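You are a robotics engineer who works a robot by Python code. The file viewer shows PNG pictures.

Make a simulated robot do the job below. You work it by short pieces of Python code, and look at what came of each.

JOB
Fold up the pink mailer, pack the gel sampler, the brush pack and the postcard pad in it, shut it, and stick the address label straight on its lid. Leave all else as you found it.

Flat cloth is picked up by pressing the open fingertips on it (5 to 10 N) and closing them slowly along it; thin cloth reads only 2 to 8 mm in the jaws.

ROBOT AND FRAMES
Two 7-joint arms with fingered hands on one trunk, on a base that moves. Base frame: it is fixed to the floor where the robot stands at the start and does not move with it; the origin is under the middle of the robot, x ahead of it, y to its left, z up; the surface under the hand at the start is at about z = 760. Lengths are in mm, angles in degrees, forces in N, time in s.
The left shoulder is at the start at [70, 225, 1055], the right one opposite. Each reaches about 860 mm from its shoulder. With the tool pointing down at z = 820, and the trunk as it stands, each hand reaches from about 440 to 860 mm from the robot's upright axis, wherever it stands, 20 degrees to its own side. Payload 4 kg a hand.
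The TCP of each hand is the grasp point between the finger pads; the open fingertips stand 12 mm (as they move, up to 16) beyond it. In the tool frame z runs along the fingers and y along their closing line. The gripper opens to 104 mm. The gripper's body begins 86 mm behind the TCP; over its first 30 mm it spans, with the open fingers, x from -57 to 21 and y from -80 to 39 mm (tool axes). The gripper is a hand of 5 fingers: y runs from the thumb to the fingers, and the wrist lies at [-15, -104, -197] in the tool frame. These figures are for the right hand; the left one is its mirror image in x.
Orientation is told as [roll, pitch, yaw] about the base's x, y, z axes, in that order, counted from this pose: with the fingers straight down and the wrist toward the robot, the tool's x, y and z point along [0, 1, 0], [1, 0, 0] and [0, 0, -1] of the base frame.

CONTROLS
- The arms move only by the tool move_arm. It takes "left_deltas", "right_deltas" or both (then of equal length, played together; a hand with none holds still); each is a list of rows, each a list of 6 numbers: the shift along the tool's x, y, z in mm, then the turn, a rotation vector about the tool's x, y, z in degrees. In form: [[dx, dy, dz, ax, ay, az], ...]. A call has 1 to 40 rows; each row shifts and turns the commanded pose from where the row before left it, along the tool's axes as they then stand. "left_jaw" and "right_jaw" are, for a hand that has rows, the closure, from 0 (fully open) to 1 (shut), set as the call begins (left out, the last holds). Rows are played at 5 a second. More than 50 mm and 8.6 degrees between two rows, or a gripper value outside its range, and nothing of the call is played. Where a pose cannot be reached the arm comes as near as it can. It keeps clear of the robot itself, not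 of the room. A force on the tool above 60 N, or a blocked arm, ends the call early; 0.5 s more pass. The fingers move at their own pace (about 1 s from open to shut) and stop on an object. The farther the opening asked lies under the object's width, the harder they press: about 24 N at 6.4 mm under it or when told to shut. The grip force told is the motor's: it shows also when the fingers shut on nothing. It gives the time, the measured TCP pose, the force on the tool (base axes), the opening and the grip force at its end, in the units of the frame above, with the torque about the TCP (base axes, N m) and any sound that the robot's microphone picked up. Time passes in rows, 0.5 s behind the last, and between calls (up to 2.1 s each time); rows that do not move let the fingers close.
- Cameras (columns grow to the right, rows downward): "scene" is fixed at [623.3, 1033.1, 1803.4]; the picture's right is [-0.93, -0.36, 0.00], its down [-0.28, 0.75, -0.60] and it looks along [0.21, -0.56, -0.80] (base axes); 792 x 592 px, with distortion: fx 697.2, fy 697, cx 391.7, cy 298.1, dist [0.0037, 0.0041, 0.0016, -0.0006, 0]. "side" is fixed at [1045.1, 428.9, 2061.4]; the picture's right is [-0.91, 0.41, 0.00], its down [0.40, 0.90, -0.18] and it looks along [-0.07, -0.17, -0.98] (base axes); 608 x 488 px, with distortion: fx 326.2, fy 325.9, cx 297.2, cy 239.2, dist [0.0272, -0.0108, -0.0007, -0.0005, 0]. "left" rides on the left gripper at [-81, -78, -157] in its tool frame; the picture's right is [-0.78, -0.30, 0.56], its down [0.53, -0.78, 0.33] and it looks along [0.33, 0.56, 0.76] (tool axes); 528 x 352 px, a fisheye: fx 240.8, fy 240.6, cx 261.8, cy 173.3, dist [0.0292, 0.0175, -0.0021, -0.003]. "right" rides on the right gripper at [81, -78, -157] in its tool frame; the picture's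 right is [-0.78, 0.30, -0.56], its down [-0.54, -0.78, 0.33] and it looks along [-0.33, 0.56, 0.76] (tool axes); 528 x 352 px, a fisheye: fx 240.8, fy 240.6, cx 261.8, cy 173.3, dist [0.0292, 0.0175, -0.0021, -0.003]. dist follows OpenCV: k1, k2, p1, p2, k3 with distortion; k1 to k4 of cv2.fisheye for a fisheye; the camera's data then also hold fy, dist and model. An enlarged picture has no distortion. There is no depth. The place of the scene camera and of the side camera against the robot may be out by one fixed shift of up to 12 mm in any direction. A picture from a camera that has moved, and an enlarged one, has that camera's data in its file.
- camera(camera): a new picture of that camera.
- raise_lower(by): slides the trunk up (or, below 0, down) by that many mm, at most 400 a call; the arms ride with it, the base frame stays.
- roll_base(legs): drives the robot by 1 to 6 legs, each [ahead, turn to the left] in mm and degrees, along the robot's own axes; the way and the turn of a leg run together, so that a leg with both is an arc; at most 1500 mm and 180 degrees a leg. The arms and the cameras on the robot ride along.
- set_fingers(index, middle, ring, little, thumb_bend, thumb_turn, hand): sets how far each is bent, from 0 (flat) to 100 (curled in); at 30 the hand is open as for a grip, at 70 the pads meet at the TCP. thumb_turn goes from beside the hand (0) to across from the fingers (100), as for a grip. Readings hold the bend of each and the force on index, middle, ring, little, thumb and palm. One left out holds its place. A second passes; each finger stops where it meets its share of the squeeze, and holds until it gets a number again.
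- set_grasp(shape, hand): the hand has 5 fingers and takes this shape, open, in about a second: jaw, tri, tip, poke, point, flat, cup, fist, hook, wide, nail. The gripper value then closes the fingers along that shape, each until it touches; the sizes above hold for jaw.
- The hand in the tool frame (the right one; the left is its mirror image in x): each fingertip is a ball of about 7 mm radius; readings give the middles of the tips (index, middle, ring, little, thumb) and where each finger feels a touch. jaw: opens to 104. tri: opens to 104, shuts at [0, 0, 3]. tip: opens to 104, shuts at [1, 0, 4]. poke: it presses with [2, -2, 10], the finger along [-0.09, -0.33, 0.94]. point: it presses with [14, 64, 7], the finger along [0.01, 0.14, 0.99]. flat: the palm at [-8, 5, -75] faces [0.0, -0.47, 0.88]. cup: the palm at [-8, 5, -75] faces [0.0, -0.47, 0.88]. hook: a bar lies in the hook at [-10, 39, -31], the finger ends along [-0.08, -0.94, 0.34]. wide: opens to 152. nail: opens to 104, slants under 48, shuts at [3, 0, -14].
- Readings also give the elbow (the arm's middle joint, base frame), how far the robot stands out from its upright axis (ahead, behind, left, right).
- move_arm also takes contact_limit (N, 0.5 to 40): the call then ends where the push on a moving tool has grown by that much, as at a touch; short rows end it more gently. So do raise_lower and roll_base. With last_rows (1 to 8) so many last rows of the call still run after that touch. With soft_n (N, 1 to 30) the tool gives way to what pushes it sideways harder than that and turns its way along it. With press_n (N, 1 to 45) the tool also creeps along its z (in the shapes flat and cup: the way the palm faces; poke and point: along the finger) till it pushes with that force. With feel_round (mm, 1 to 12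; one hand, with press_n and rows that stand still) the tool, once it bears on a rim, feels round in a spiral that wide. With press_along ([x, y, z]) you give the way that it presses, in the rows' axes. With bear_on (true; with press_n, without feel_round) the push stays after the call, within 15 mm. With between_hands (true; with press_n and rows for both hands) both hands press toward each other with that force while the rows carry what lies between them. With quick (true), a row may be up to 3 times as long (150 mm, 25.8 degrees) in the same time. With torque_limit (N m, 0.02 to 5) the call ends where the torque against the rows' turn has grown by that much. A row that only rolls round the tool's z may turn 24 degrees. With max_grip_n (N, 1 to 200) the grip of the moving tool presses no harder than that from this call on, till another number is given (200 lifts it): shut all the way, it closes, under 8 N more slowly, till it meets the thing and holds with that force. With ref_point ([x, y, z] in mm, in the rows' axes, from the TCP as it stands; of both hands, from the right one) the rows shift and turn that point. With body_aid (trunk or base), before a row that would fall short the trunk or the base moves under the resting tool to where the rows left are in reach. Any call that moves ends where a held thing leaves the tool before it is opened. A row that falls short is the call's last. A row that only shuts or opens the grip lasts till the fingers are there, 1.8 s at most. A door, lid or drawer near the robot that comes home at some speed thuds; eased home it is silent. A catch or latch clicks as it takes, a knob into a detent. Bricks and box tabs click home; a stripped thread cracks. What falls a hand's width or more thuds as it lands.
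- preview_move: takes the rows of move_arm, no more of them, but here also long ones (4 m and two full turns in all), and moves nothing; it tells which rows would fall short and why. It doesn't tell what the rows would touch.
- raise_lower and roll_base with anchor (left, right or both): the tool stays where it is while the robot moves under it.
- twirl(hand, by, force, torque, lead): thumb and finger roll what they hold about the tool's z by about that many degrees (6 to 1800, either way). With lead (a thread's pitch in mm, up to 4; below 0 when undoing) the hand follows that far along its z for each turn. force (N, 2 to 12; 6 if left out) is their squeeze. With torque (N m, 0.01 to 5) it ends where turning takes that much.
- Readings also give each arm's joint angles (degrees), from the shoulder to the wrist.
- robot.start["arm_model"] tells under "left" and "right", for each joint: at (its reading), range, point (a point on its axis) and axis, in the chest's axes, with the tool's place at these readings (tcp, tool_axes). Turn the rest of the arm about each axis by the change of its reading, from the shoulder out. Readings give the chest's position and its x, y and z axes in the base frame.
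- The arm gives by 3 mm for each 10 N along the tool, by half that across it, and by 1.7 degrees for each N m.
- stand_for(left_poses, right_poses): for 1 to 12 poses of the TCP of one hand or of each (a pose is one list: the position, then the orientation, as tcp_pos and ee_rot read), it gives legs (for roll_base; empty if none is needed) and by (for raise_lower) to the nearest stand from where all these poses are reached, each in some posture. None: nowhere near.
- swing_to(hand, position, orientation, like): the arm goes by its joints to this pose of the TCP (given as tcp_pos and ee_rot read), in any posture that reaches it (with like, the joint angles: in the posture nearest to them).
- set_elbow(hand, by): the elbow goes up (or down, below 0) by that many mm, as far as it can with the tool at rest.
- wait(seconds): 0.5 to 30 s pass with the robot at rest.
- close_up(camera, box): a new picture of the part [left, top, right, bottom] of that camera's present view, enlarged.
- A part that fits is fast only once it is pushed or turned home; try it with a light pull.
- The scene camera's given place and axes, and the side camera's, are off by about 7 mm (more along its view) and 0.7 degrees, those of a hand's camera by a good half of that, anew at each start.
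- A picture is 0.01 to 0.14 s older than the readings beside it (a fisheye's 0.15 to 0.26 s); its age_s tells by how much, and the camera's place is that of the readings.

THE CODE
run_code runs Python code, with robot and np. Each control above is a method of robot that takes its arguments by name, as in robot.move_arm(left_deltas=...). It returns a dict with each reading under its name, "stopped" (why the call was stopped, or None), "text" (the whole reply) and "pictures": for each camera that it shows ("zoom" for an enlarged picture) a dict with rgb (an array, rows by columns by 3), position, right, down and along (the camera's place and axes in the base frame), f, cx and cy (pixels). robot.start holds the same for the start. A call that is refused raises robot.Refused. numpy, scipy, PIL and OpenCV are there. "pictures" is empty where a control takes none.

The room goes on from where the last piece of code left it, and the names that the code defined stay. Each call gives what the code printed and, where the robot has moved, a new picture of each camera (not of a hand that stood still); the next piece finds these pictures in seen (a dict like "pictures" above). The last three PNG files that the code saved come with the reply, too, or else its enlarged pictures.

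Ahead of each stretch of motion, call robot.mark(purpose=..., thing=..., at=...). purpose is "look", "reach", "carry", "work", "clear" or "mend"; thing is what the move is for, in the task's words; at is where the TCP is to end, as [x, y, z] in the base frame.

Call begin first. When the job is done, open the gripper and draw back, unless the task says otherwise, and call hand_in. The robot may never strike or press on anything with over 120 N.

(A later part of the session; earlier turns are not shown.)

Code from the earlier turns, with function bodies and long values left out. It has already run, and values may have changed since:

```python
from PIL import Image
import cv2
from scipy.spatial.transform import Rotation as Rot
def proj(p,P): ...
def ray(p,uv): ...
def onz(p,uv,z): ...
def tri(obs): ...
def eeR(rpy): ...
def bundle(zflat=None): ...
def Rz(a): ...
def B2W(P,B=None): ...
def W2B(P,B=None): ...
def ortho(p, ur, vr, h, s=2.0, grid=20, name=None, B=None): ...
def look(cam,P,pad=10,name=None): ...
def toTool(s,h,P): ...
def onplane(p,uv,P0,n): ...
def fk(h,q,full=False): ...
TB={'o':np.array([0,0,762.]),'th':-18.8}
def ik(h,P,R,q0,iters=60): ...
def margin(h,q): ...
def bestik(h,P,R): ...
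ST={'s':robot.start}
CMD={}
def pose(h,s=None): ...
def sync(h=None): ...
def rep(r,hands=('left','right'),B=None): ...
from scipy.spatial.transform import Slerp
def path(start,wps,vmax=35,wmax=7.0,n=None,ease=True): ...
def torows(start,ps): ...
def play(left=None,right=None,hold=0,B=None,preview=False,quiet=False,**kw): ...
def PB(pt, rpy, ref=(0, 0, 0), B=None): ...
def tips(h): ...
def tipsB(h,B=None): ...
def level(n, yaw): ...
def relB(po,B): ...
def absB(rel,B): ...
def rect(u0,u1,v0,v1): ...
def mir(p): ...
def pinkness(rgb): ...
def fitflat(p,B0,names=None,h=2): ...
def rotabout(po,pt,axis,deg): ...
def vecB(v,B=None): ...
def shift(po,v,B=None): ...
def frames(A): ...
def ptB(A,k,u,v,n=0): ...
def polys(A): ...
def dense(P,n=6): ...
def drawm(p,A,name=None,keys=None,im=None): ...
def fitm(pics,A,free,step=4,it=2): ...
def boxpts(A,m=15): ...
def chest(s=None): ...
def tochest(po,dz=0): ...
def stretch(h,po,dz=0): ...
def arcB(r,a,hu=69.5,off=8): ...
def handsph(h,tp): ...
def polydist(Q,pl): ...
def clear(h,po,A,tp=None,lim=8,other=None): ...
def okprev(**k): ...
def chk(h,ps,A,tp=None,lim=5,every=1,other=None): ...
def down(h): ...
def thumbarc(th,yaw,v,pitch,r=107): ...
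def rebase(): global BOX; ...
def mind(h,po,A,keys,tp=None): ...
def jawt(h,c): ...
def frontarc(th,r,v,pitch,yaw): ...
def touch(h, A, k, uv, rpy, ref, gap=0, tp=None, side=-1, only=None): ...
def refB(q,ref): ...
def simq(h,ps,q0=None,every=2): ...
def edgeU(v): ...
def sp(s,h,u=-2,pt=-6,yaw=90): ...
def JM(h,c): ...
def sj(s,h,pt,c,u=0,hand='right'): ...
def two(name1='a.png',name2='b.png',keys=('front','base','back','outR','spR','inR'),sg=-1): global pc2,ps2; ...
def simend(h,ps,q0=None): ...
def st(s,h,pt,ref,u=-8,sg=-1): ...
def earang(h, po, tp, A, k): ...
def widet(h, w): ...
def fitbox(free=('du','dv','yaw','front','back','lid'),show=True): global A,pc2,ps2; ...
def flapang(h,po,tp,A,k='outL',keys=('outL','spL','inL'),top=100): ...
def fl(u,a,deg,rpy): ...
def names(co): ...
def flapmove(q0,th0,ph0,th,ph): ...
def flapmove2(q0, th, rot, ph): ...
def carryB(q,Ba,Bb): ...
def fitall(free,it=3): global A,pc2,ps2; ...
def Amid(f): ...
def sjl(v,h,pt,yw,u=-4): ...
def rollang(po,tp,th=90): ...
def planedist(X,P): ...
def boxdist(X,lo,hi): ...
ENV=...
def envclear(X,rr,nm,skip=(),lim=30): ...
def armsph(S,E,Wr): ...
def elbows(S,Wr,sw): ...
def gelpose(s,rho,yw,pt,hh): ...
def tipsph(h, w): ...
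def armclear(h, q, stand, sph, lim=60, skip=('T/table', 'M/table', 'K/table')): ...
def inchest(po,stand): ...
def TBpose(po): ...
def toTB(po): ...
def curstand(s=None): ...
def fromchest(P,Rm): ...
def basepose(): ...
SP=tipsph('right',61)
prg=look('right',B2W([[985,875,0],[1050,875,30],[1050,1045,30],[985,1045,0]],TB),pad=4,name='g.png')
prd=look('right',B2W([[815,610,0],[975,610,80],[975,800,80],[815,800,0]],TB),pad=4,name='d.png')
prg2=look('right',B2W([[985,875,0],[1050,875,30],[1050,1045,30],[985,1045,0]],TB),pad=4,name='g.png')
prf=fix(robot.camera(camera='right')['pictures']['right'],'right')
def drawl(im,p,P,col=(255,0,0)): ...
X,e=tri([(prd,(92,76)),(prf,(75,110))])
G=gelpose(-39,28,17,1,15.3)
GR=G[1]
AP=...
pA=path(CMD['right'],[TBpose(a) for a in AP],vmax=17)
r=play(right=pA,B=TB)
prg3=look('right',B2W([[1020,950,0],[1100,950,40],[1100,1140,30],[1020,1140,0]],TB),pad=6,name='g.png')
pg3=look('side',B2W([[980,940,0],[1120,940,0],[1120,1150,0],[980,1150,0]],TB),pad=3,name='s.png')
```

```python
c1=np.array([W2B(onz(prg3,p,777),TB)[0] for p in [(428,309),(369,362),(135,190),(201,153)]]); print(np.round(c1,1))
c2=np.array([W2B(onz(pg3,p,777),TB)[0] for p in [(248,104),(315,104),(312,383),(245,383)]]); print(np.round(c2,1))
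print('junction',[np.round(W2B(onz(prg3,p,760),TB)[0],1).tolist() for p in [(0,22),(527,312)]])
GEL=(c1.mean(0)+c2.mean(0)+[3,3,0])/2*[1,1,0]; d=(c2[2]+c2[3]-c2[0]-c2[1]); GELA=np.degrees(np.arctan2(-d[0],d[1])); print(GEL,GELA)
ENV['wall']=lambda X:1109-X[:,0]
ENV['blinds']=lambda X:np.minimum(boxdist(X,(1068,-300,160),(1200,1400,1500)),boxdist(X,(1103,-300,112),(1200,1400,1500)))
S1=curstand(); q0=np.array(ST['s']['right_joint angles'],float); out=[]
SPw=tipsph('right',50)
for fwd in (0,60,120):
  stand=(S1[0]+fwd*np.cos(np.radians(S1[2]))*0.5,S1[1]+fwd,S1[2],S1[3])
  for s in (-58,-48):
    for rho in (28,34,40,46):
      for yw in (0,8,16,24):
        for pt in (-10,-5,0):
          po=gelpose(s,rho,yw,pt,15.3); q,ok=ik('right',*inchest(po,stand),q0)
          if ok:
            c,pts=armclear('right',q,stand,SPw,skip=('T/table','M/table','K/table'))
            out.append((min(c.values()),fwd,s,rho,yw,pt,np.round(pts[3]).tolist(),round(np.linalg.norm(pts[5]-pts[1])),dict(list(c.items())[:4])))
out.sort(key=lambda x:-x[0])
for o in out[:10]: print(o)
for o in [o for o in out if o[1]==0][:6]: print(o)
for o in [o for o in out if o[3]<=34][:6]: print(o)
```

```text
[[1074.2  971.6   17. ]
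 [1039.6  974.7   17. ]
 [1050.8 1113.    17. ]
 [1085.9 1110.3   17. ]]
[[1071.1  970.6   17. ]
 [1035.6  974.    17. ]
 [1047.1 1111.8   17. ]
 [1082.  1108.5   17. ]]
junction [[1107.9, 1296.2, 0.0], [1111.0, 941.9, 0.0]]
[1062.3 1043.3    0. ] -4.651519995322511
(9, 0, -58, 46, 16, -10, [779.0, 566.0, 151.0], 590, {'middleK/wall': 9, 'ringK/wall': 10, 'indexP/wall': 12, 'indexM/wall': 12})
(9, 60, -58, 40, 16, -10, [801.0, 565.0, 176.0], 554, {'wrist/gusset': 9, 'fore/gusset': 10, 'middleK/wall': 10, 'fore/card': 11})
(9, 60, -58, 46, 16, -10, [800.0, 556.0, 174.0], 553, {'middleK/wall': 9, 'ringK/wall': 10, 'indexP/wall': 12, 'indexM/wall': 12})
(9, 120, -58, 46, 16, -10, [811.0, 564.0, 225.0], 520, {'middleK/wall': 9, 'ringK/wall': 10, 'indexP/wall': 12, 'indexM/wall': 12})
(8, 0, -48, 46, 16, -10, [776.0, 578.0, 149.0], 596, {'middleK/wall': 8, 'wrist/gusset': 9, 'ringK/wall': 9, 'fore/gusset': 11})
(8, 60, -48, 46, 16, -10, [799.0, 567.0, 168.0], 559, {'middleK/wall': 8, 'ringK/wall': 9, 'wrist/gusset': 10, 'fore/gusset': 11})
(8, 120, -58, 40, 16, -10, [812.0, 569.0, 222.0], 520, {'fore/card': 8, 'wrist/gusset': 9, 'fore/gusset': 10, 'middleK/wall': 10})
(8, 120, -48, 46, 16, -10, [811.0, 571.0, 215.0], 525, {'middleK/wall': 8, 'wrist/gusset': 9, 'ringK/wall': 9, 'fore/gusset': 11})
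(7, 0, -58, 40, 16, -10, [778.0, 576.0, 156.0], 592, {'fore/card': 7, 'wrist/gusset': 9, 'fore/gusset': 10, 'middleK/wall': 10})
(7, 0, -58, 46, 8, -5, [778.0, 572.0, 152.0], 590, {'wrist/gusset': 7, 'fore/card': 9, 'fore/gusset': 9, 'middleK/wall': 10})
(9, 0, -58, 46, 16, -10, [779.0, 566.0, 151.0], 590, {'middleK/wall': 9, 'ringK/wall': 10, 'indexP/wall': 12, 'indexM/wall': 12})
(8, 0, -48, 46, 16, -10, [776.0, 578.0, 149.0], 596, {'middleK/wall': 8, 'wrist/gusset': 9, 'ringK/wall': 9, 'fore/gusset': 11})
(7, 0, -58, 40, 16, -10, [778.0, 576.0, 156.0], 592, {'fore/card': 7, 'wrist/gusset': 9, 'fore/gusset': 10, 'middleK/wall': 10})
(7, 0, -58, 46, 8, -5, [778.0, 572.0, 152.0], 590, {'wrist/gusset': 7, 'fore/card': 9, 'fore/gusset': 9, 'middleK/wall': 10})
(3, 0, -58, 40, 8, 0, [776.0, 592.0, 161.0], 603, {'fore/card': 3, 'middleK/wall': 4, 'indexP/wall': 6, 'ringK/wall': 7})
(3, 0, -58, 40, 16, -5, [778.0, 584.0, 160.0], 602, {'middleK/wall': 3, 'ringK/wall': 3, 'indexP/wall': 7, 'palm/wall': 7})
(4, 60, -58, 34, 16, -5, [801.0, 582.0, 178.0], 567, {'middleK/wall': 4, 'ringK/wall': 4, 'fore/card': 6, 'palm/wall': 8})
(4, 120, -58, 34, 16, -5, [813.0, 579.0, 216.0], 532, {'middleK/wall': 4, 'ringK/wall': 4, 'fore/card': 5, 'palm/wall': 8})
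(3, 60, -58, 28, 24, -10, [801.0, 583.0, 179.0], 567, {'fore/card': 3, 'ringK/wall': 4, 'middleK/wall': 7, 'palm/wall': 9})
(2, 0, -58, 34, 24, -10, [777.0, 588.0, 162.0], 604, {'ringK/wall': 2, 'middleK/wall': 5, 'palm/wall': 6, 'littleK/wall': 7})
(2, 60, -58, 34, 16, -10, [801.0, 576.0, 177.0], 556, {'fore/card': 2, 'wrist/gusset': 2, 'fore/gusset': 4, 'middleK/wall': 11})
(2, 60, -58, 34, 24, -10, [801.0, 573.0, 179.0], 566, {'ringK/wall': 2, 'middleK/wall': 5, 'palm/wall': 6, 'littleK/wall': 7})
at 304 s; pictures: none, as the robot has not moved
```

```python
oc=W2B(prf['position'],TB)
for px in [(160,210),(78,174),(120,191)]:
    d=Rz(-TB['th'])@ray(prf,px)[0]; print('gusset',np.round(oc+d*(871-oc[1])/d[1],1))
# overlay the arm's spheres on the side view
q0=np.array(ST['s']['right_joint angles'],float); c,pts=armclear('right',q0,curstand(),SP)
pz=look('side',B2W([[780,600,200],[1100,600,200],[1100,940,200],[780,940,200]],TB),pad=5); im=np.ascontiguousarray(pz['rgb']).copy()
X,rr,nm=armsph(pts[1],pts[3],pts[5]); cur=toTB(pose('right')); X=np.vstack([X[8:],cur[0]+SP[0]@cur[1].T]); rr=np.r_[rr[8:],SP[1]]
for x,r_ in zip(X,rr):
    a=proj(pz,B2W([x,x+[r_,0,0]],TB)); cv2.circle(im,tuple(np.round(a[0]).astype(int).tolist()),int(np.linalg.norm(a[1]-a[0])),(0,255,0),1)
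Image.fromarray(im).resize((im.shape[1]*2,im.shape[0]*2),Image.BICUBIC).save('o.png')
pc=look('scene',B2W([[780,480,100],[1000,480,260],[1000,850,260],[780,850,100]],TB),pad=10,name='c.png')
```

```text
gusset [943.  871.   13.8]
gusset [900.1 871.  164.5]
gusset [918.6 871.  107.1]
at 304 s; pictures: o.png, c.png
```

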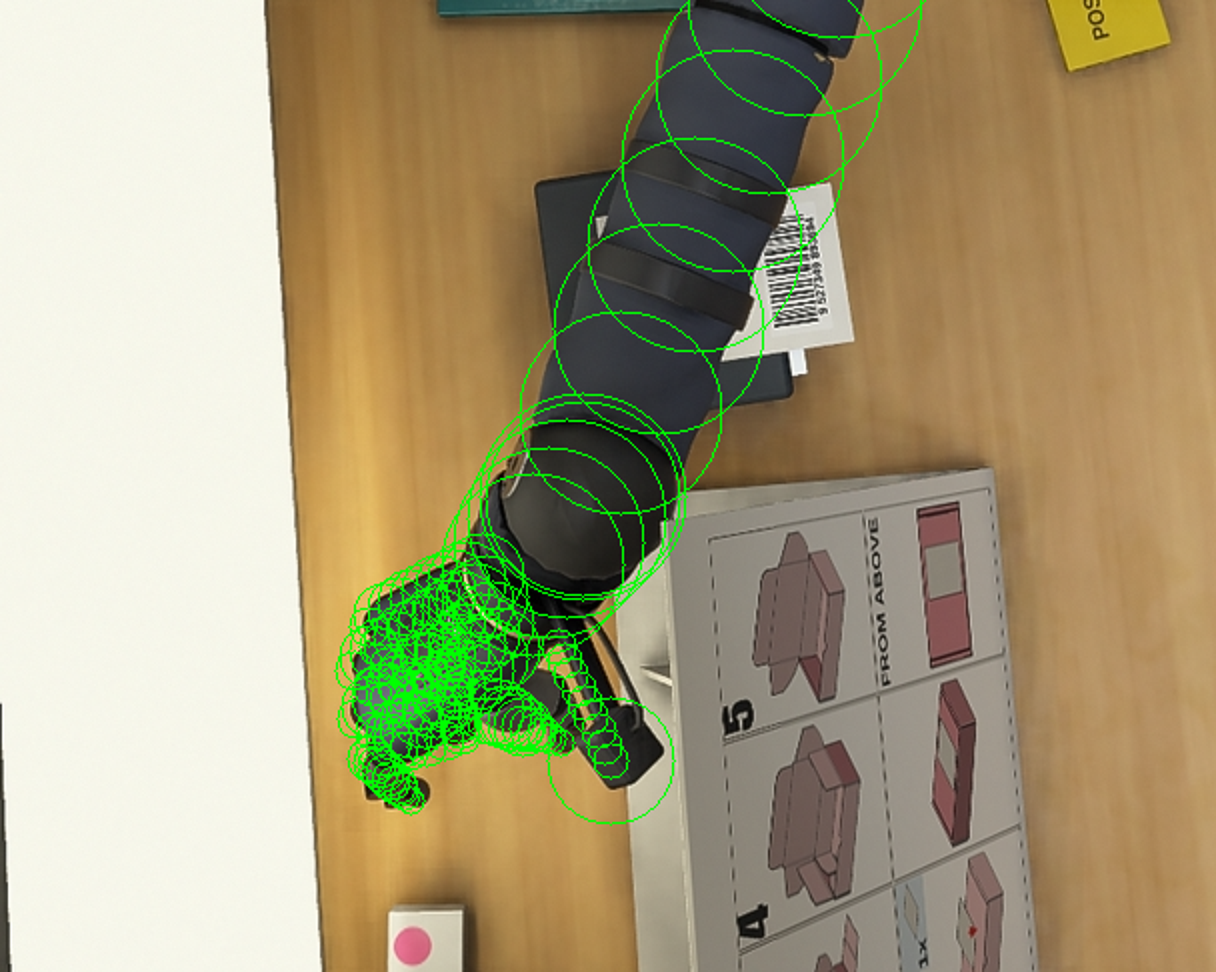

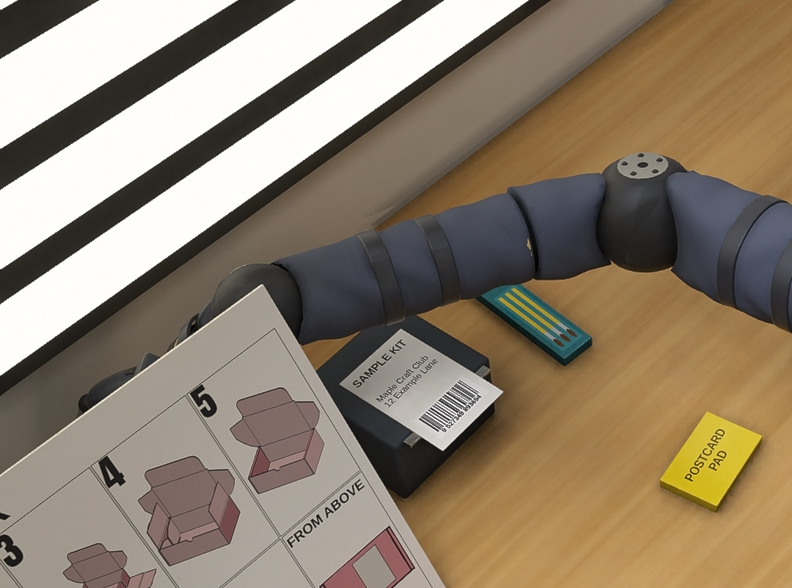

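```python
def armsph(S,E,Wr):
    X=np.vstack([np.linspace(S,E,8),np.linspace(E,Wr,16)]); return X,np.r_[np.full(8,55.),np.full(16,40.)],['upper']*8+['fore']*16
def slim(sp):
    C,rr,nm=sp; rr=rr.copy(); rr[np.array(nm)=='wrist']=40; return C,rr,nm
SPw=slim(tipsph('right',50)); S1=curstand(); cur=toTB(CMD['right']); out=[]
for rho in (36,39,42,45):
  for yw in (8,12,16,20):
    for pt in (-7,-5,-3):
      po=gelpose(-57,rho,yw,pt,14); q=q0.copy()
      for p_ in path(cur,[po],n=4,ease=False): q,ok=ik('right',*inchest(p_,S1),q)
      c,pts=armclear('right',q,S1,SPw,skip=('T/table','M/table','K/table')); ct=armclear('right',q,S1,SPw)[0] if 0 else envclear(po[0]+SPw[0]@po[1].T,SPw[1],SPw[2],lim=12)
      out.append((min(c.values()),ok,rho,yw,pt,np.round(pts[3]).tolist(),dict(list(c.items())[:4]),{k:v for k,v in ct.items() if 'table' in k}))
out.sort(key=lambda x:-x[0])
for o in out[:10]: print(o)
```

```text
(9, True, 42, 12, -7, [777.0, 578.0, 154.0], {'middleK/wall': 9, 'fore/card': 11, 'indexP/wall': 11, 'indexM/wall': 11}, {'thumbT/table': -1, 'indexT/table': 5, 'ringK/table': 9, 'littleK/table': 9, 'thumbM/table': 10})
(9, True, 45, 8, -5, [777.0, 576.0, 152.0], {'fore/gusset': 9, 'wrist/gusset': 9, 'middleK/wall': 10, 'indexP/wall': 11}, {'thumbT/table': 1, 'indexT/table': 5, 'littleK/table': 5, 'ringK/table': 6, 'thumbM/table': 11})
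(9, True, 45, 12, -7, [778.0, 573.0, 151.0], {'middleK/wall': 9, 'indexP/wall': 11, 'indexM/wall': 11, 'ringK/wall': 11}, {'thumbT/table': 0, 'indexT/table': 6, 'ringK/table': 6, 'littleK/table': 6, 'thumbM/table': 10})
(8, True, 42, 8, -3, [777.0, 584.0, 157.0], {'fore/card': 8, 'middleK/wall': 8, 'indexP/wall': 10, 'indexM/wall': 10}, {'thumbT/table': 1, 'indexT/table': 4, 'ringK/table': 7, 'littleK/table': 8, 'thumbM/table': 12})
(7, True, 39, 12, -5, [777.0, 588.0, 159.0], {'fore/card': 7, 'middleK/wall': 7, 'ringK/wall': 9, 'indexP/wall': 10}, {'thumbT/table': 0, 'indexT/table': 4, 'ringK/table': 10, 'thumbM/table': 11, 'littleK/table': 11})
(7, True, 45, 8, -3, [777.0, 577.0, 154.0], {'middleK/wall': 7, 'indexP/wall': 10, 'indexM/wall': 10, 'ringK/wall': 11}, {'thumbT/table': 1, 'indexT/table': 4, 'ringK/table': 5, 'littleK/table': 5, 'thumbM/table': 12})
(6, True, 36, 16, -7, [776.0, 591.0, 161.0], {'fore/card': 6, 'middleK/wall': 6, 'ringK/wall': 7, 'indexP/wall': 11}, {'thumbT/table': -1, 'indexT/table': 5, 'thumbM/table': 10})
(6, True, 39, 16, -7, [777.0, 584.0, 159.0], {'middleK/wall': 6, 'ringK/wall': 6, 'indexP/wall': 10, 'palm/wall': 10}, {'thumbT/table': -1, 'indexT/table': 5, 'thumbM/table': 10, 'ringK/table': 11, 'littleK/table': 12})
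(6, True, 42, 8, -5, [777.0, 582.0, 155.0], {'fore/card': 6, 'fore/gusset': 7, 'wrist/gusset': 7, 'indexM/wall': 11}, {'thumbT/table': 0, 'indexT/table': 5, 'ringK/table': 8, 'littleK/table': 8, 'thumbM/table': 11})
(6, True, 42, 12, -5, [777.0, 581.0, 156.0], {'middleK/wall': 6, 'ringK/wall': 8, 'indexP/wall': 10, 'indexM/wall': 10}, {'thumbT/table': 0, 'indexT/table': 5, 'ringK/table': 8, 'littleK/table': 8, 'thumbM/table': 11})
at 304 s; pictures: none, as the robot has not moved
```

```python
G=gelpose(-57,43,11,-6,15); GR=G[1]; ax_=Rz(GELA)@np.array([0,1,0.])
pre=(G[0]-ax_*32+[0,0,5],GR)
pA=path(CMD['right'],[TBpose(pre)],vmax=12,wmax=3.5); q=q0.copy()
for i,po in enumerate(pA+path(pA[-1],[TBpose(G)],n=3,ease=False)):
    q,ok=ik('right',*tochest(po),q); c,pts=armclear('right',q,S1,SPw,skip=('T/table','M/table')); print(ok,np.round(toTB(po)[0]),dict(list(c.items())[:4]))
okprev(right=pA)
robot.mark(purpose='reach',thing='gel sampler',at=TBpose(G)[0].tolist())
r=play(right=pA,B=TB,right_jaw=0.52); print(r['right_joint angles'],W2B(r['right_elbow'],TB),tipsB('right',TB))
psz=look('side',B2W([[780,640,0],[1100,640,0],[1100,1140,0],[780,1140,0]],TB),pad=10,name='s.png')
prg4=look('right',B2W([[1000,930,0],[1105,930,40],[1105,1130,30],[1000,1130,0]],TB),pad=10,name='g.png')
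```

```text
True [1021.  910.   32.] {'fore/card': 18, 'cam/card': 18, 'wrist/card': 22, 'thumbT/foot': 29}
True [1025.  916.   30.] {'fore/card': 20, 'cam/card': 21, 'wrist/card': 25, 'middleK/blinds': 27}
True [1031.  923.   28.] {'fore/card': 23, 'cam/card': 26, 'middleK/wall': 26, 'ringK/wall': 26}
True [1037.  931.   26.] {'middleK/wall': 22, 'indexP/blinds': 22, 'ringK/wall': 23, 'fore/card': 24}
True [1043.  939.   24.] {'middleK/wall': 19, 'ringK/wall': 20, 'indexP/blinds': 20, 'ringK/table': 21}
True [1049.  946.   22.] {'middleK/wall': 15, 'ringK/wall': 17, 'ringK/table': 17, 'littleK/table': 18}
True [1053.  952.   21.] {'middleK/wall': 12, 'indexP/wall': 15, 'indexM/wall': 15, 'ringK/wall': 15}
True [1055.  955.   20.] {'middleK/wall': 11, 'indexP/wall': 14, 'indexM/wall': 14, 'ringK/wall': 14}
True [1056.  965.   18.] {'middleK/wall': 10, 'ringK/table': 12, 'littleK/table': 12, 'indexP/wall': 13}
True [1057.  976.   17.] {'middleK/wall': 10, 'ringK/table': 10, 'littleK/table': 10, 'indexP/wall': 12}
True [1058.  986.   15.] {'middleK/wall': 9, 'ringK/table': 9, 'littleK/table': 9, 'indexP/wall': 11}
t 306.1 stopped: None
  right tcpB [1056.9  955.4   20.3] rpyB [43.  -4.5  2. ] F_B [-0.   0.7 -0.8] w 48.7 g 0.1 ff [0.0, 0.0, 0.0, 0.1, 0.0, 0.1]
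   err right [1.8 0.8 0.3] 0.3
   >> right joints allow a turn about the tool's z of: [60.0, -20.0]
[47.2, 65.0, -42.0, 59.5, 42.3, -35.8, 89.0] [786.5 542.1 160.3] [[1088.8  959.1   19.5]
 [1051.8  917.2   48. ]
 [1050.7  899.6   42.8]
 [1050.5  886.    39.8]
 [1024.6  956.1   15.8]]
at 306 s; pictures: scene, right, side, s.png, g.png
```

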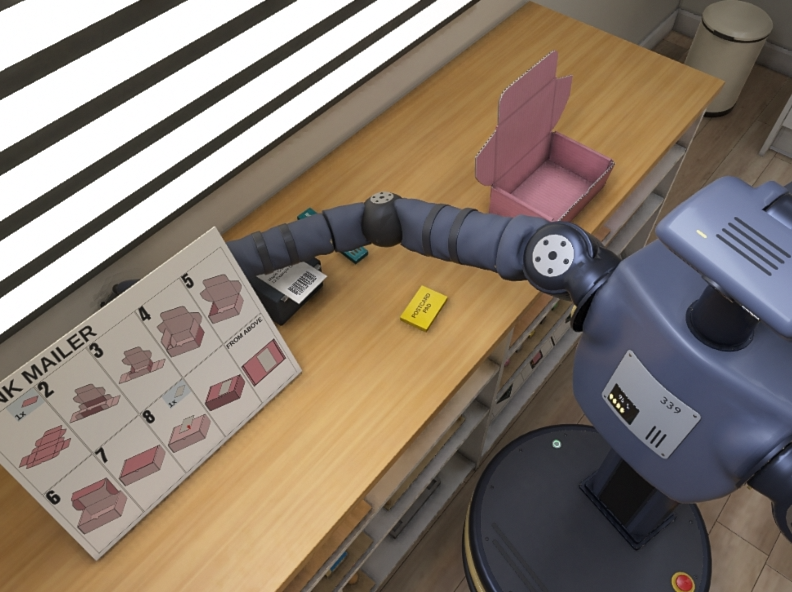

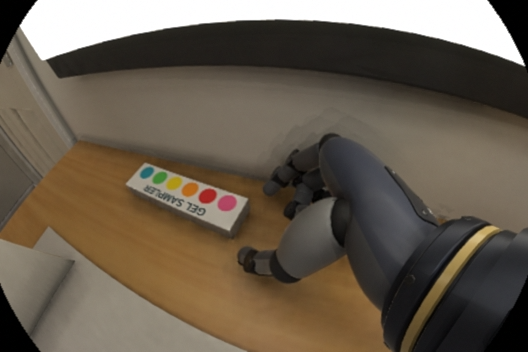

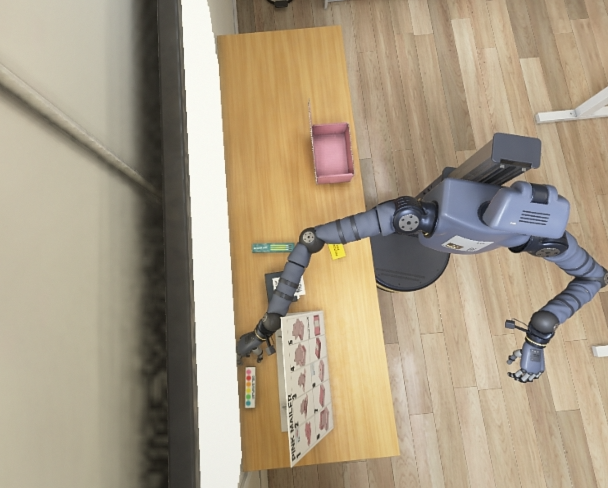

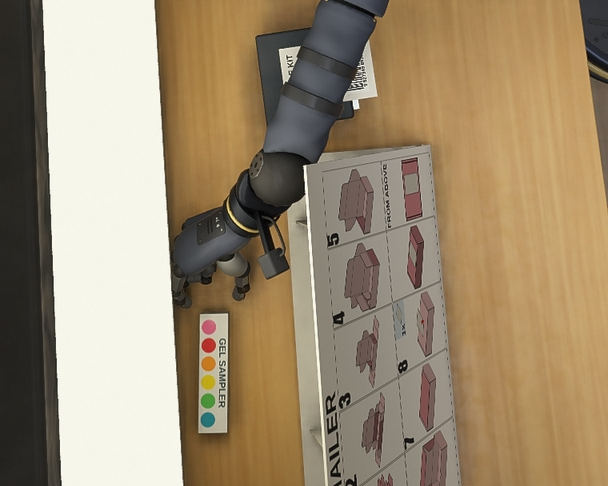

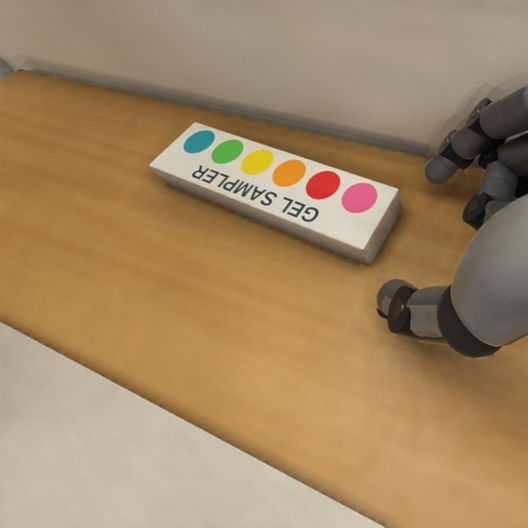

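```python
print(np.round([W2B(onz(prg4,p,777),TB)[0] for p in [(398,187),(364,248),(149,166),(194,122)]],1))
G2=(G[0]+[-2.5,0,0],GR)
pA=path(CMD['right'],[TBpose(G2)],n=5,ease=False)
r=play(right=pA,B=TB,contact_limit=4); print(tipsB('right',TB)[[0,4]])
if not r['stopped']:
    r=play(right=[CMD['right']]*4,right_jaw=1.0,max_grip_n=200,B=TB); print(tipsB('right',TB)[[0,4]],r.get('right_touch'))
psz=look('side',B2W([[780,640,0],[1100,640,0],[1100,1140,0],[780,1140,0]],TB),pad=10,name='s.png')
prg4=look('right',B2W([[1000,930,0],[1105,930,40],[1105,1130,30],[1000,1130,0]],TB),pad=10,name='g.png')
```

```text
[[1075.8  972.3   17. ]
 [1040.8  974.3   17. ]
 [1051.3 1112.4   17. ]
 [1086.9 1110.5   17. ]]
t 308.4 stopped: None
  right tcpB [1058.8  985.6   14.1] rpyB [43.  -4.5  2. ] F_B [-0.   0.6  1. ] w 48.7 g 0.2 ff [0.0, 0.0, 0.0, 0.0, 0.0, 0.0]
   err right [ 3.6 -0.9 -0.9] 0.3
   >> right joints allow a turn about the tool's z of: [50.0, -20.0]
[[1090.7  989.3   13.3]
 [1026.5  986.3    9.6]]
t 310.7 stopped: None
  right tcpB [1058.8  985.5   13.9] rpyB [43.  -4.5  2. ] F_B [-0.8  0.2  0.1] w 30.0 g 24.0 ff [22.8, 0.1, 0.1, 0.0, 22.8, 0.0]
   left_mean force [0.01, 0.22, 0.05]
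   right_mean force [0.06, -0.01, -0.03]
   err right [ 3.6 -1.  -1.1] 0.3
   >> right joints allow a turn about the tool's z of: [50.0, -20.0]
[[1080.1  987.5   11.9]
 [1035.9  986.5   11. ]] [[0.4, 17.5, 2.5], None, None, None, [-0.5, -18.7, 2.4]]
at 311 s; pictures: scene, right, side, s.png, g.png
```

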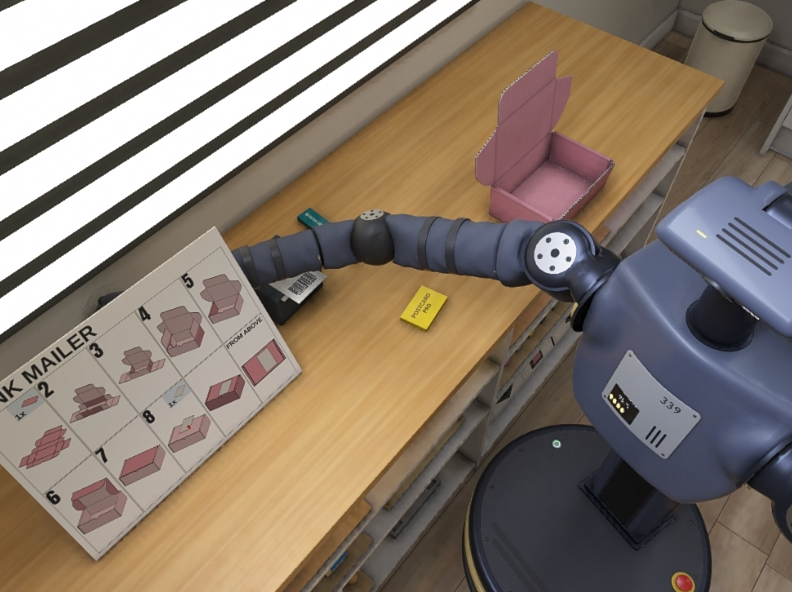

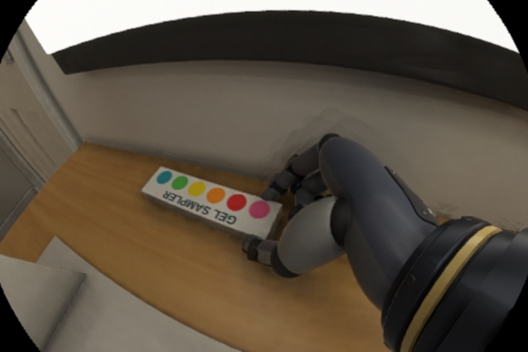

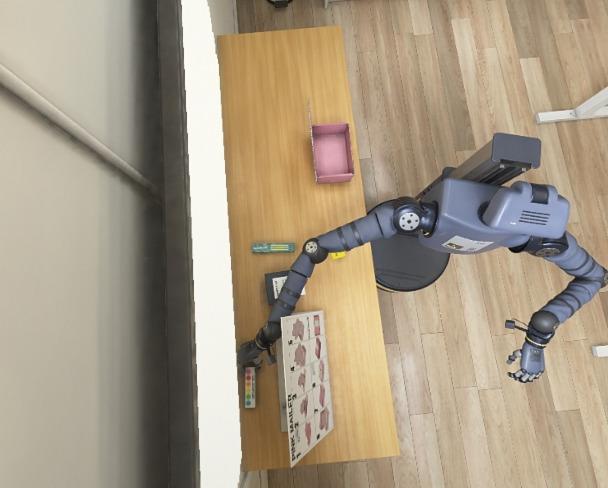

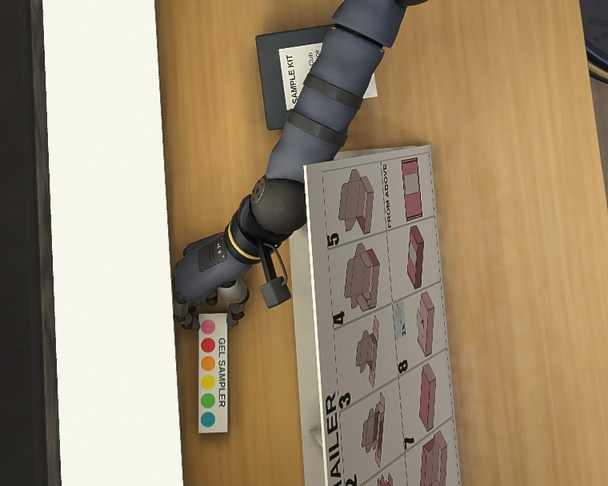

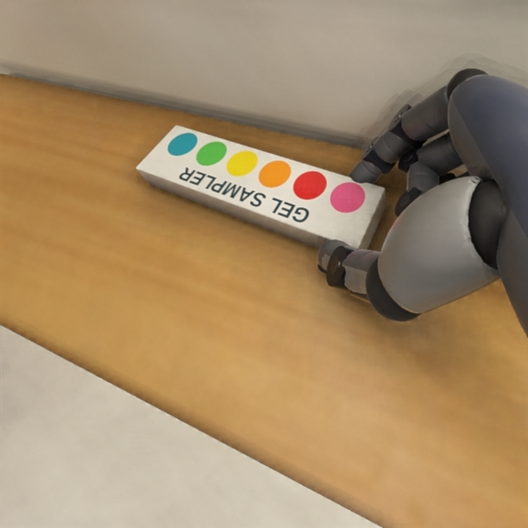

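```python
SPc=slim(tipsph('right',33)); cur=toTB(CMD['right'])
WP=[(cur[0]+[-2,-20,7],GR),(np.array([1038,915,24.]),GR),(np.array([1027,860,26.]),GR)]
pA=path(CMD['right'],[TBpose(a) for a in WP],vmax=14); q=np.array(ST['s']['right_joint angles'],float); worst={}
for po in pA:
    q,ok=ik('right',*tochest(po),q); c,pts=armclear('right',q,curstand(),SPc,skip=('T/table','M/table'))
    for k,v in c.items(): worst[k]=min(worst.get(k,99),v)
print(sorted(worst.items(),key=lambda kv:kv[1])[:8]); okprev(right=pA)
robot.mark(purpose='carry',thing='gel sampler',at=B2W((20,0,15)).tolist())
r=play(right=pA,B=TB); print(tipsB('right',TB)[[0,4]],r.get('right_touch'),r['right_wrist_torque'])
psz=look('side',B2W([[780,640,0],[1100,640,0],[1100,1100,0],[780,1100,0]],TB),pad=10,name='s.png')
prg5=look('right',B2W([[975,830,0],[1075,830,40],[1075,1010,40],[975,1010,0]],TB),pad=10,name='g.png')
```

```text
[('palm/disp', -1), ('wrist/disp', 6), ('ringK/table', 11), ('littleK/table', 11), ('middleK/wall', 12), ('fore/card', 13), ('ringK/wall', 14), ('fore/gusset', 15)]
t 313.5 stopped: None
  right tcpB [1029.   860.6   26.3] rpyB [43.  -4.5  1.9] F_B [ 0.2  0.1 -0.8] w 30.0 g 23.7 ff [22.3, 0.2, 0.0, 0.0, 22.3, 0.1]
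   err right [2.  0.6 0.3] 0.4
   >> right joints allow a turn about the tool's z of: [110.0, -20.0]
[[1050.5  863.5   25.5]
 [1007.6  860.    22.1]] [[0.1, 19.4, 4.7], None, None, None, [-1.1, -18.3, 1.7]] [-0.03, 0.05, 0.04]
at 313 s; pictures: scene, right, side, s.png, g.png
```

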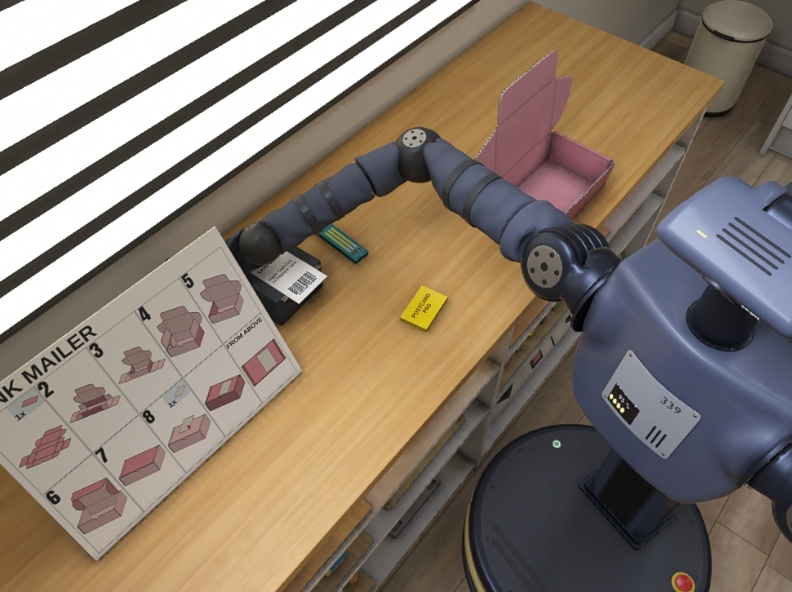

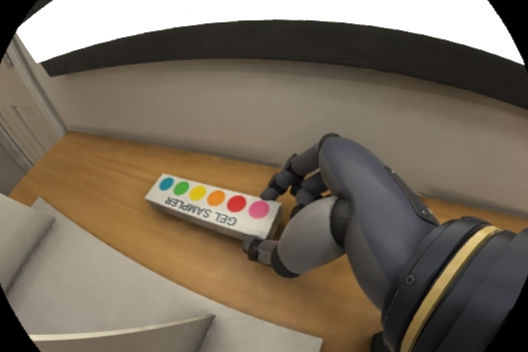

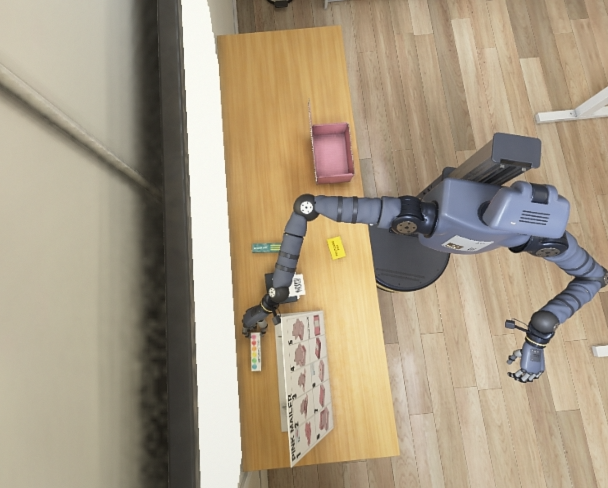

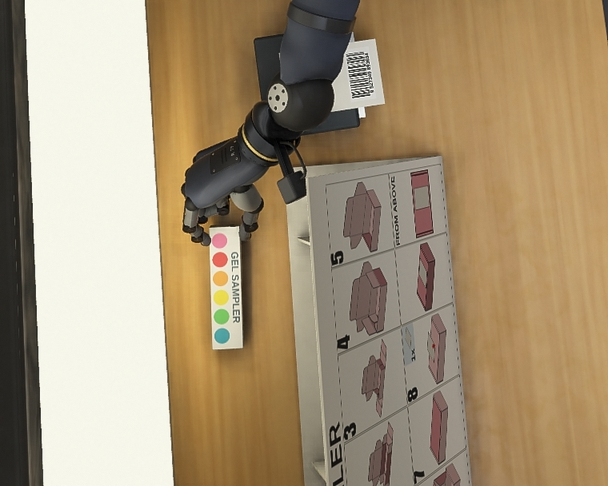

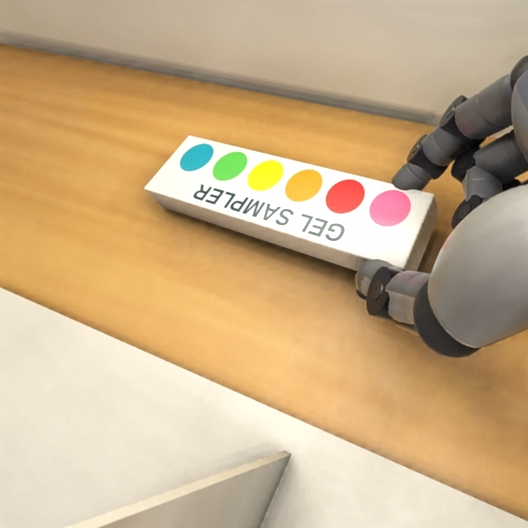

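```python
def sweep(h,ps,sph,stand=None,skip=('T/table','M/table'),q=None,n=6):
    q=np.array(ST['s'][h+'_joint angles'] if q is None else q,float); worst={}; okk=True
    for po in ps:
        q,ok=ik(h,*tochest(po),q); okk&=ok; c,pts=armclear(h,q,stand or curstand(),sph,skip=skip)
        for k,v in c.items(): worst[k]=min(worst.get(k,99),v)
    w=sorted(worst.items(),key=lambda kv:kv[1])[:n]; return okk,w,q,pts
c2=np.array([W2B(onz(psz,p,780),TB)[0] for p in [(210,227),(240,227),(243,348),(213,349)]]); print(np.round(c2,1))
GEL=(c2.mean(0)+[3,2,0])*[1,1,0]; d=(c2[2]+c2[3]-c2[0]-c2[1]); GELA=np.degrees(np.arctan2(-d[0],d[1])); print(GEL,GELA)
cur=toTB(CMD['right']); print(cur[0])
Rd=Rz(GELA+9)@Rot.from_rotvec([31,0,0],degrees=True).as_matrix()@eeR((0,-3,0)); dn=(np.array([cur[0][0],cur[0][1]+2,14.5]),Rd)
pD=path(CMD['right'],[TBpose(dn)],n=5); ok,w,qd,_=sweep('right',pD,SPc); print(ok,w)
out=[]
for s in (-14,-6):
  for rho in (20,23,26):
    for yw in (10,16,20):
      for pt in (-2,2):
        po=gelpose(s,rho,yw,pt,15); ok,w,q,pts=sweep('right',path(TBpose(dn),[TBpose(po)],n=4,ease=False),SPw,q=qd,skip=('/table',),n=3); out.append((w[0][1],s,rho,yw,pt,w))
out.sort(key=lambda x:-x[0])
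for o in out[:6]+[o for o in out if o[1]==-6][:5]: print(o)
```

```text
[[1042.8  847.8   20. ]
 [1007.5  851.1   20. ]
 [1014.2  986.7   20. ]
 [1048.9  984.6   20. ]]
[1031.4  919.5    0. ] -2.695306736980913
[1027.  860.   26.]
True [('palm/disp', 0), ('wrist/disp', 8), ('ringK/table', 15), ('littleK/table', 18), ('cam/card', 19), ('middleK/table', 20)]
(23, -14, 23, 20, -2, [('palm/disp', 23), ('fore/card', 23), ('cam/card', 24)])
(23, -6, 26, 20, -2, [('palm/disp', 23), ('ringK/wall', 23), ('cam/card', 24)])
(22, -14, 26, 20, -2, [('palm/disp', 22), ('ringK/wall', 23), ('cam/card', 24)])
(21, -14, 23, 16, 2, [('fore/card', 21), ('ringK/wall', 22), ('middleK/wall', 23)])
(21, -14, 26, 16, -2, [('palm/disp', 21), ('fore/card', 22), ('cam/card', 24)])
(21, -14, 26, 16, 2, [('ringK/wall', 21), ('middleK/wall', 22), ('palm/disp', 23)])
(23, -6, 26, 20, -2, [('palm/disp', 23), ('ringK/wall', 23), ('cam/card', 24)])
(21, -6, 26, 16, 2, [('ringK/wall', 21), ('middleK/wall', 22), ('palm/disp', 24)])
(19, -6, 23, 20, -2, [('fore/card', 19), ('cam/card', 24), ('palm/disp', 24)])
(19, -6, 26, 16, -2, [('fore/card', 19), ('palm/disp', 22), ('cam/card', 24)])
(18, -6, 23, 16, 2, [('fore/card', 18), ('ringK/wall', 22), ('middleK/wall', 23)])
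at 313 s; pictures: none, as the robot has not moved
```

```python
G=gelpose(-5,25.5,13,1,15); okprev(right=pD)
robot.mark(purpose='mend',thing='gel sampler: take it at its middle',at=TBpose(G)[0].tolist())
r=play(right=pD,B=TB)
assert not r['stopped']
mid=(dn[0]*0.45+G[0]*0.55+[0,0,4],Slerp([0,1],Rot.from_matrix([dn[1],G[1]]))(0.8).as_matrix())
pA=[CMD['right']]*2+path(CMD['right'],[TBpose(mid),TBpose((G[0]+[-1.5,0,0.5],G[1]))],n=7); ok,w,q,_=sweep('right',pA[3:],SPw,skip=('/table',)); print(ok,w); okprev(right=pA)
assert w[0][1]>3
r=play(right=pA,right_jaw=0.48,B=TB); print(tipsB('right',TB)[[0,4]])
psz=look('side',B2W([[880,740,0],[1100,740,0],[1100,1020,0],[880,1020,0]],TB),pad=10,name='s.png')
prg5=look('right',B2W([[975,830,0],[1075,830,40],[1075,1010,40],[975,1010,0]],TB),pad=10,name='g.png')
```

```text
t 314.7 stopped: None
  right tcpB [1030.1  861.1   15.3] rpyB [31.2 -2.8  4.4] F_B [-0.2 -0.2  1.3] w 30.3 g 23.9 ff [22.5, 0.1, 0.0, 0.0, 22.2, 0.1]
   err right [ 3.1 -0.9  0.8] 0.5
   >> right joints allow a turn about the tool's z of: [90.0, -30.0]
True [('fore/card', 15), ('palm/disp', 23), ('cam/card', 24), ('wrist/card', 25), ('middleK/wall', 27), ('ringK/wall', 27)]
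t 317.8 stopped: None
  right tcpB [1031.5  914.8   14.8] rpyB [25.5  0.8 10.4] F_B [ 0.2  0.3 -0.6] w 53.7 g 0.0 ff [0.1, 0.1, 0.0, 0.1, 0.1, 0.1]
   err right [ 1.9  0.3 -0.7] 0.4
   >> right joints allow a turn about the tool's z of: [60.0, -70.0]
[[1064.7  922.5   10.9]
 [ 996.4  909.7   12.4]]
at 318 s; pictures: scene, right, side, s.png, g.png
```

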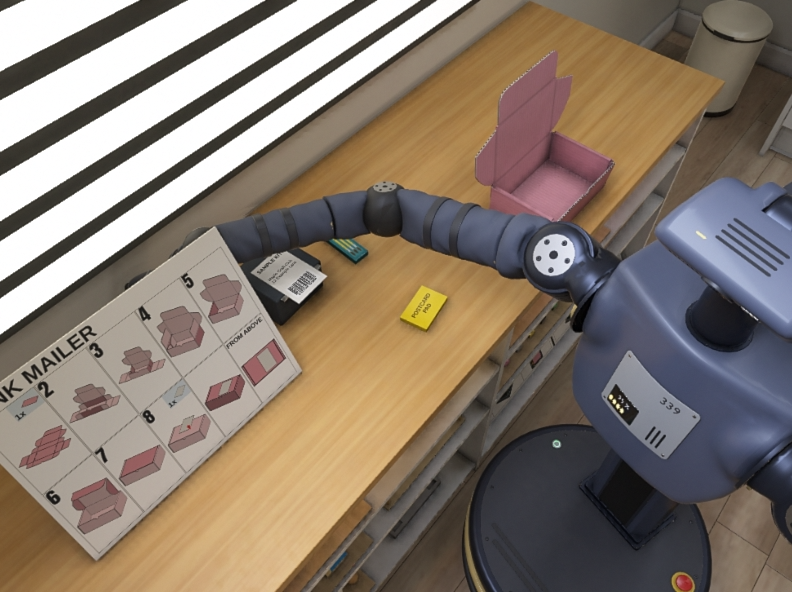

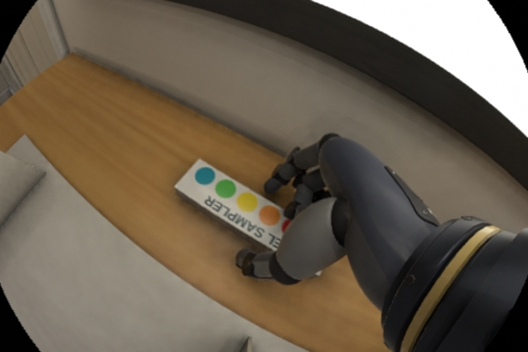

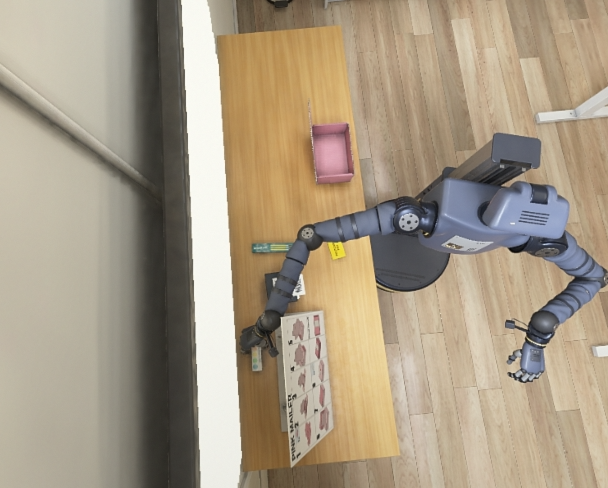

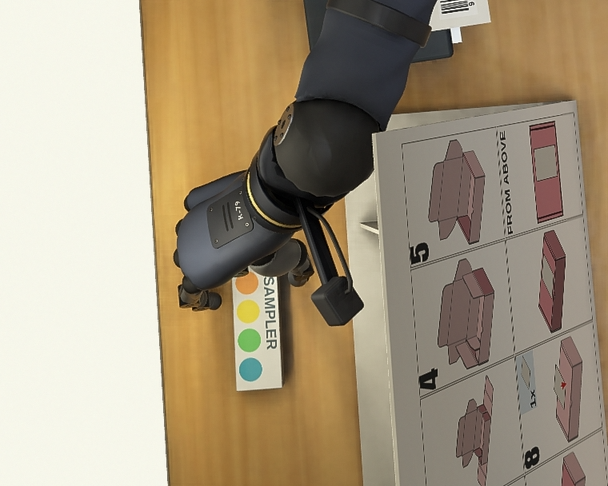

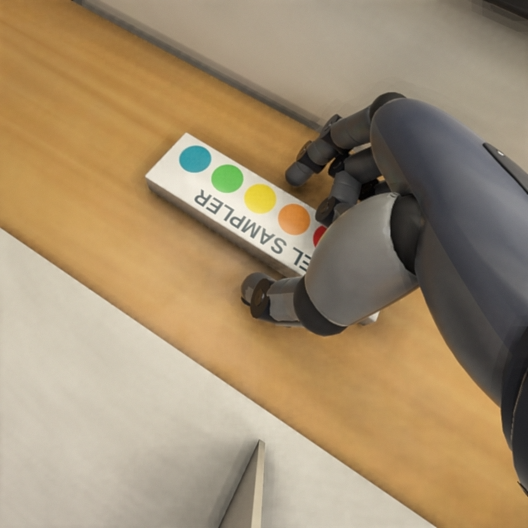

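```python
r=play(right=[CMD['right']]*4,right_jaw=1.0,B=TB); print(tipsB('right',TB)[[0,4]],r.get('right_touch'))
prg6=look('right',B2W([[975,830,0],[1075,830,40],[1075,1010,40],[975,1010,0]],TB),pad=10,name='g0.png'); grip6=pose('right')
GR=toTB(CMD['right'])[1]; cur=toTB(CMD['right'])
WP=[(cur[0]+[-2,-12,12],GR),(np.array([1024,850,38.]),GR),(np.array([1020,805,56.]),GR),(np.array([1003,772,100.]),GR),(np.array([972,730,140.]),GR)]
pA=path(CMD['right'],[TBpose(a) for a in WP],vmax=18); ok,w,q,pts=sweep('right',pA,SPc,skip=('/table',)); print(ok,w,np.round(pts[3])); okprev(right=pA)
assert w[0][1]>5 and 26<r['right_width']<40
robot.mark(purpose='carry',thing='gel sampler',at=B2W((22,8,16)).tolist())
r=play(right=pA,B=TB); print(r.get('right_touch'),W2B(r['right_elbow'],TB))
prg7=look('right',[pose('right')[0]+vecB(d,TB) for d in ([-40,-85,-20],[40,-85,20],[40,90,20],[-40,90,-20])],pad=10,name='g.png')
```

```text
t 320.0 stopped: None
  right tcpB [1031.6  914.9   14.8] rpyB [25.5  0.7 10.4] F_B [0.2 0.1 0.1] w 30.2 g 23.8 ff [22.6, 0.1, 0.0, 0.0, 22.7, 0.0]
   left_mean force [0.0, 0.01, -0.04]
   right_mean force [-0.1, -0.12, -0.12]
   err right [ 2.   0.3 -0.7] 0.4
   >> right joints allow a turn about the tool's z of: [60.0, -70.0]
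[[1051.8  919.7   11.8]
 [1008.2  912.7   12.9]] [[0.5, 18.3, 4.0], None, None, None, [1.2, -18.9, 2.3]]
True [('cam/card', -7), ('middleK/blinds', 6), ('palm/blinds', 8), ('indexP/blinds', 9), ('ringK/blinds', 11), ('bracket/card', 11)] [740. 347. 363.]
Traceback (most recent call last):
  File "code169", line 6, in <module>
    assert w[0][1]>5 and 26<r['right_width']<40
           ^^^^^^^^^^^^^^^^^^^^^^^^^^^^^^^^^^^^
AssertionError
at 320 s; pictures: scene, right, side, g0.png
```

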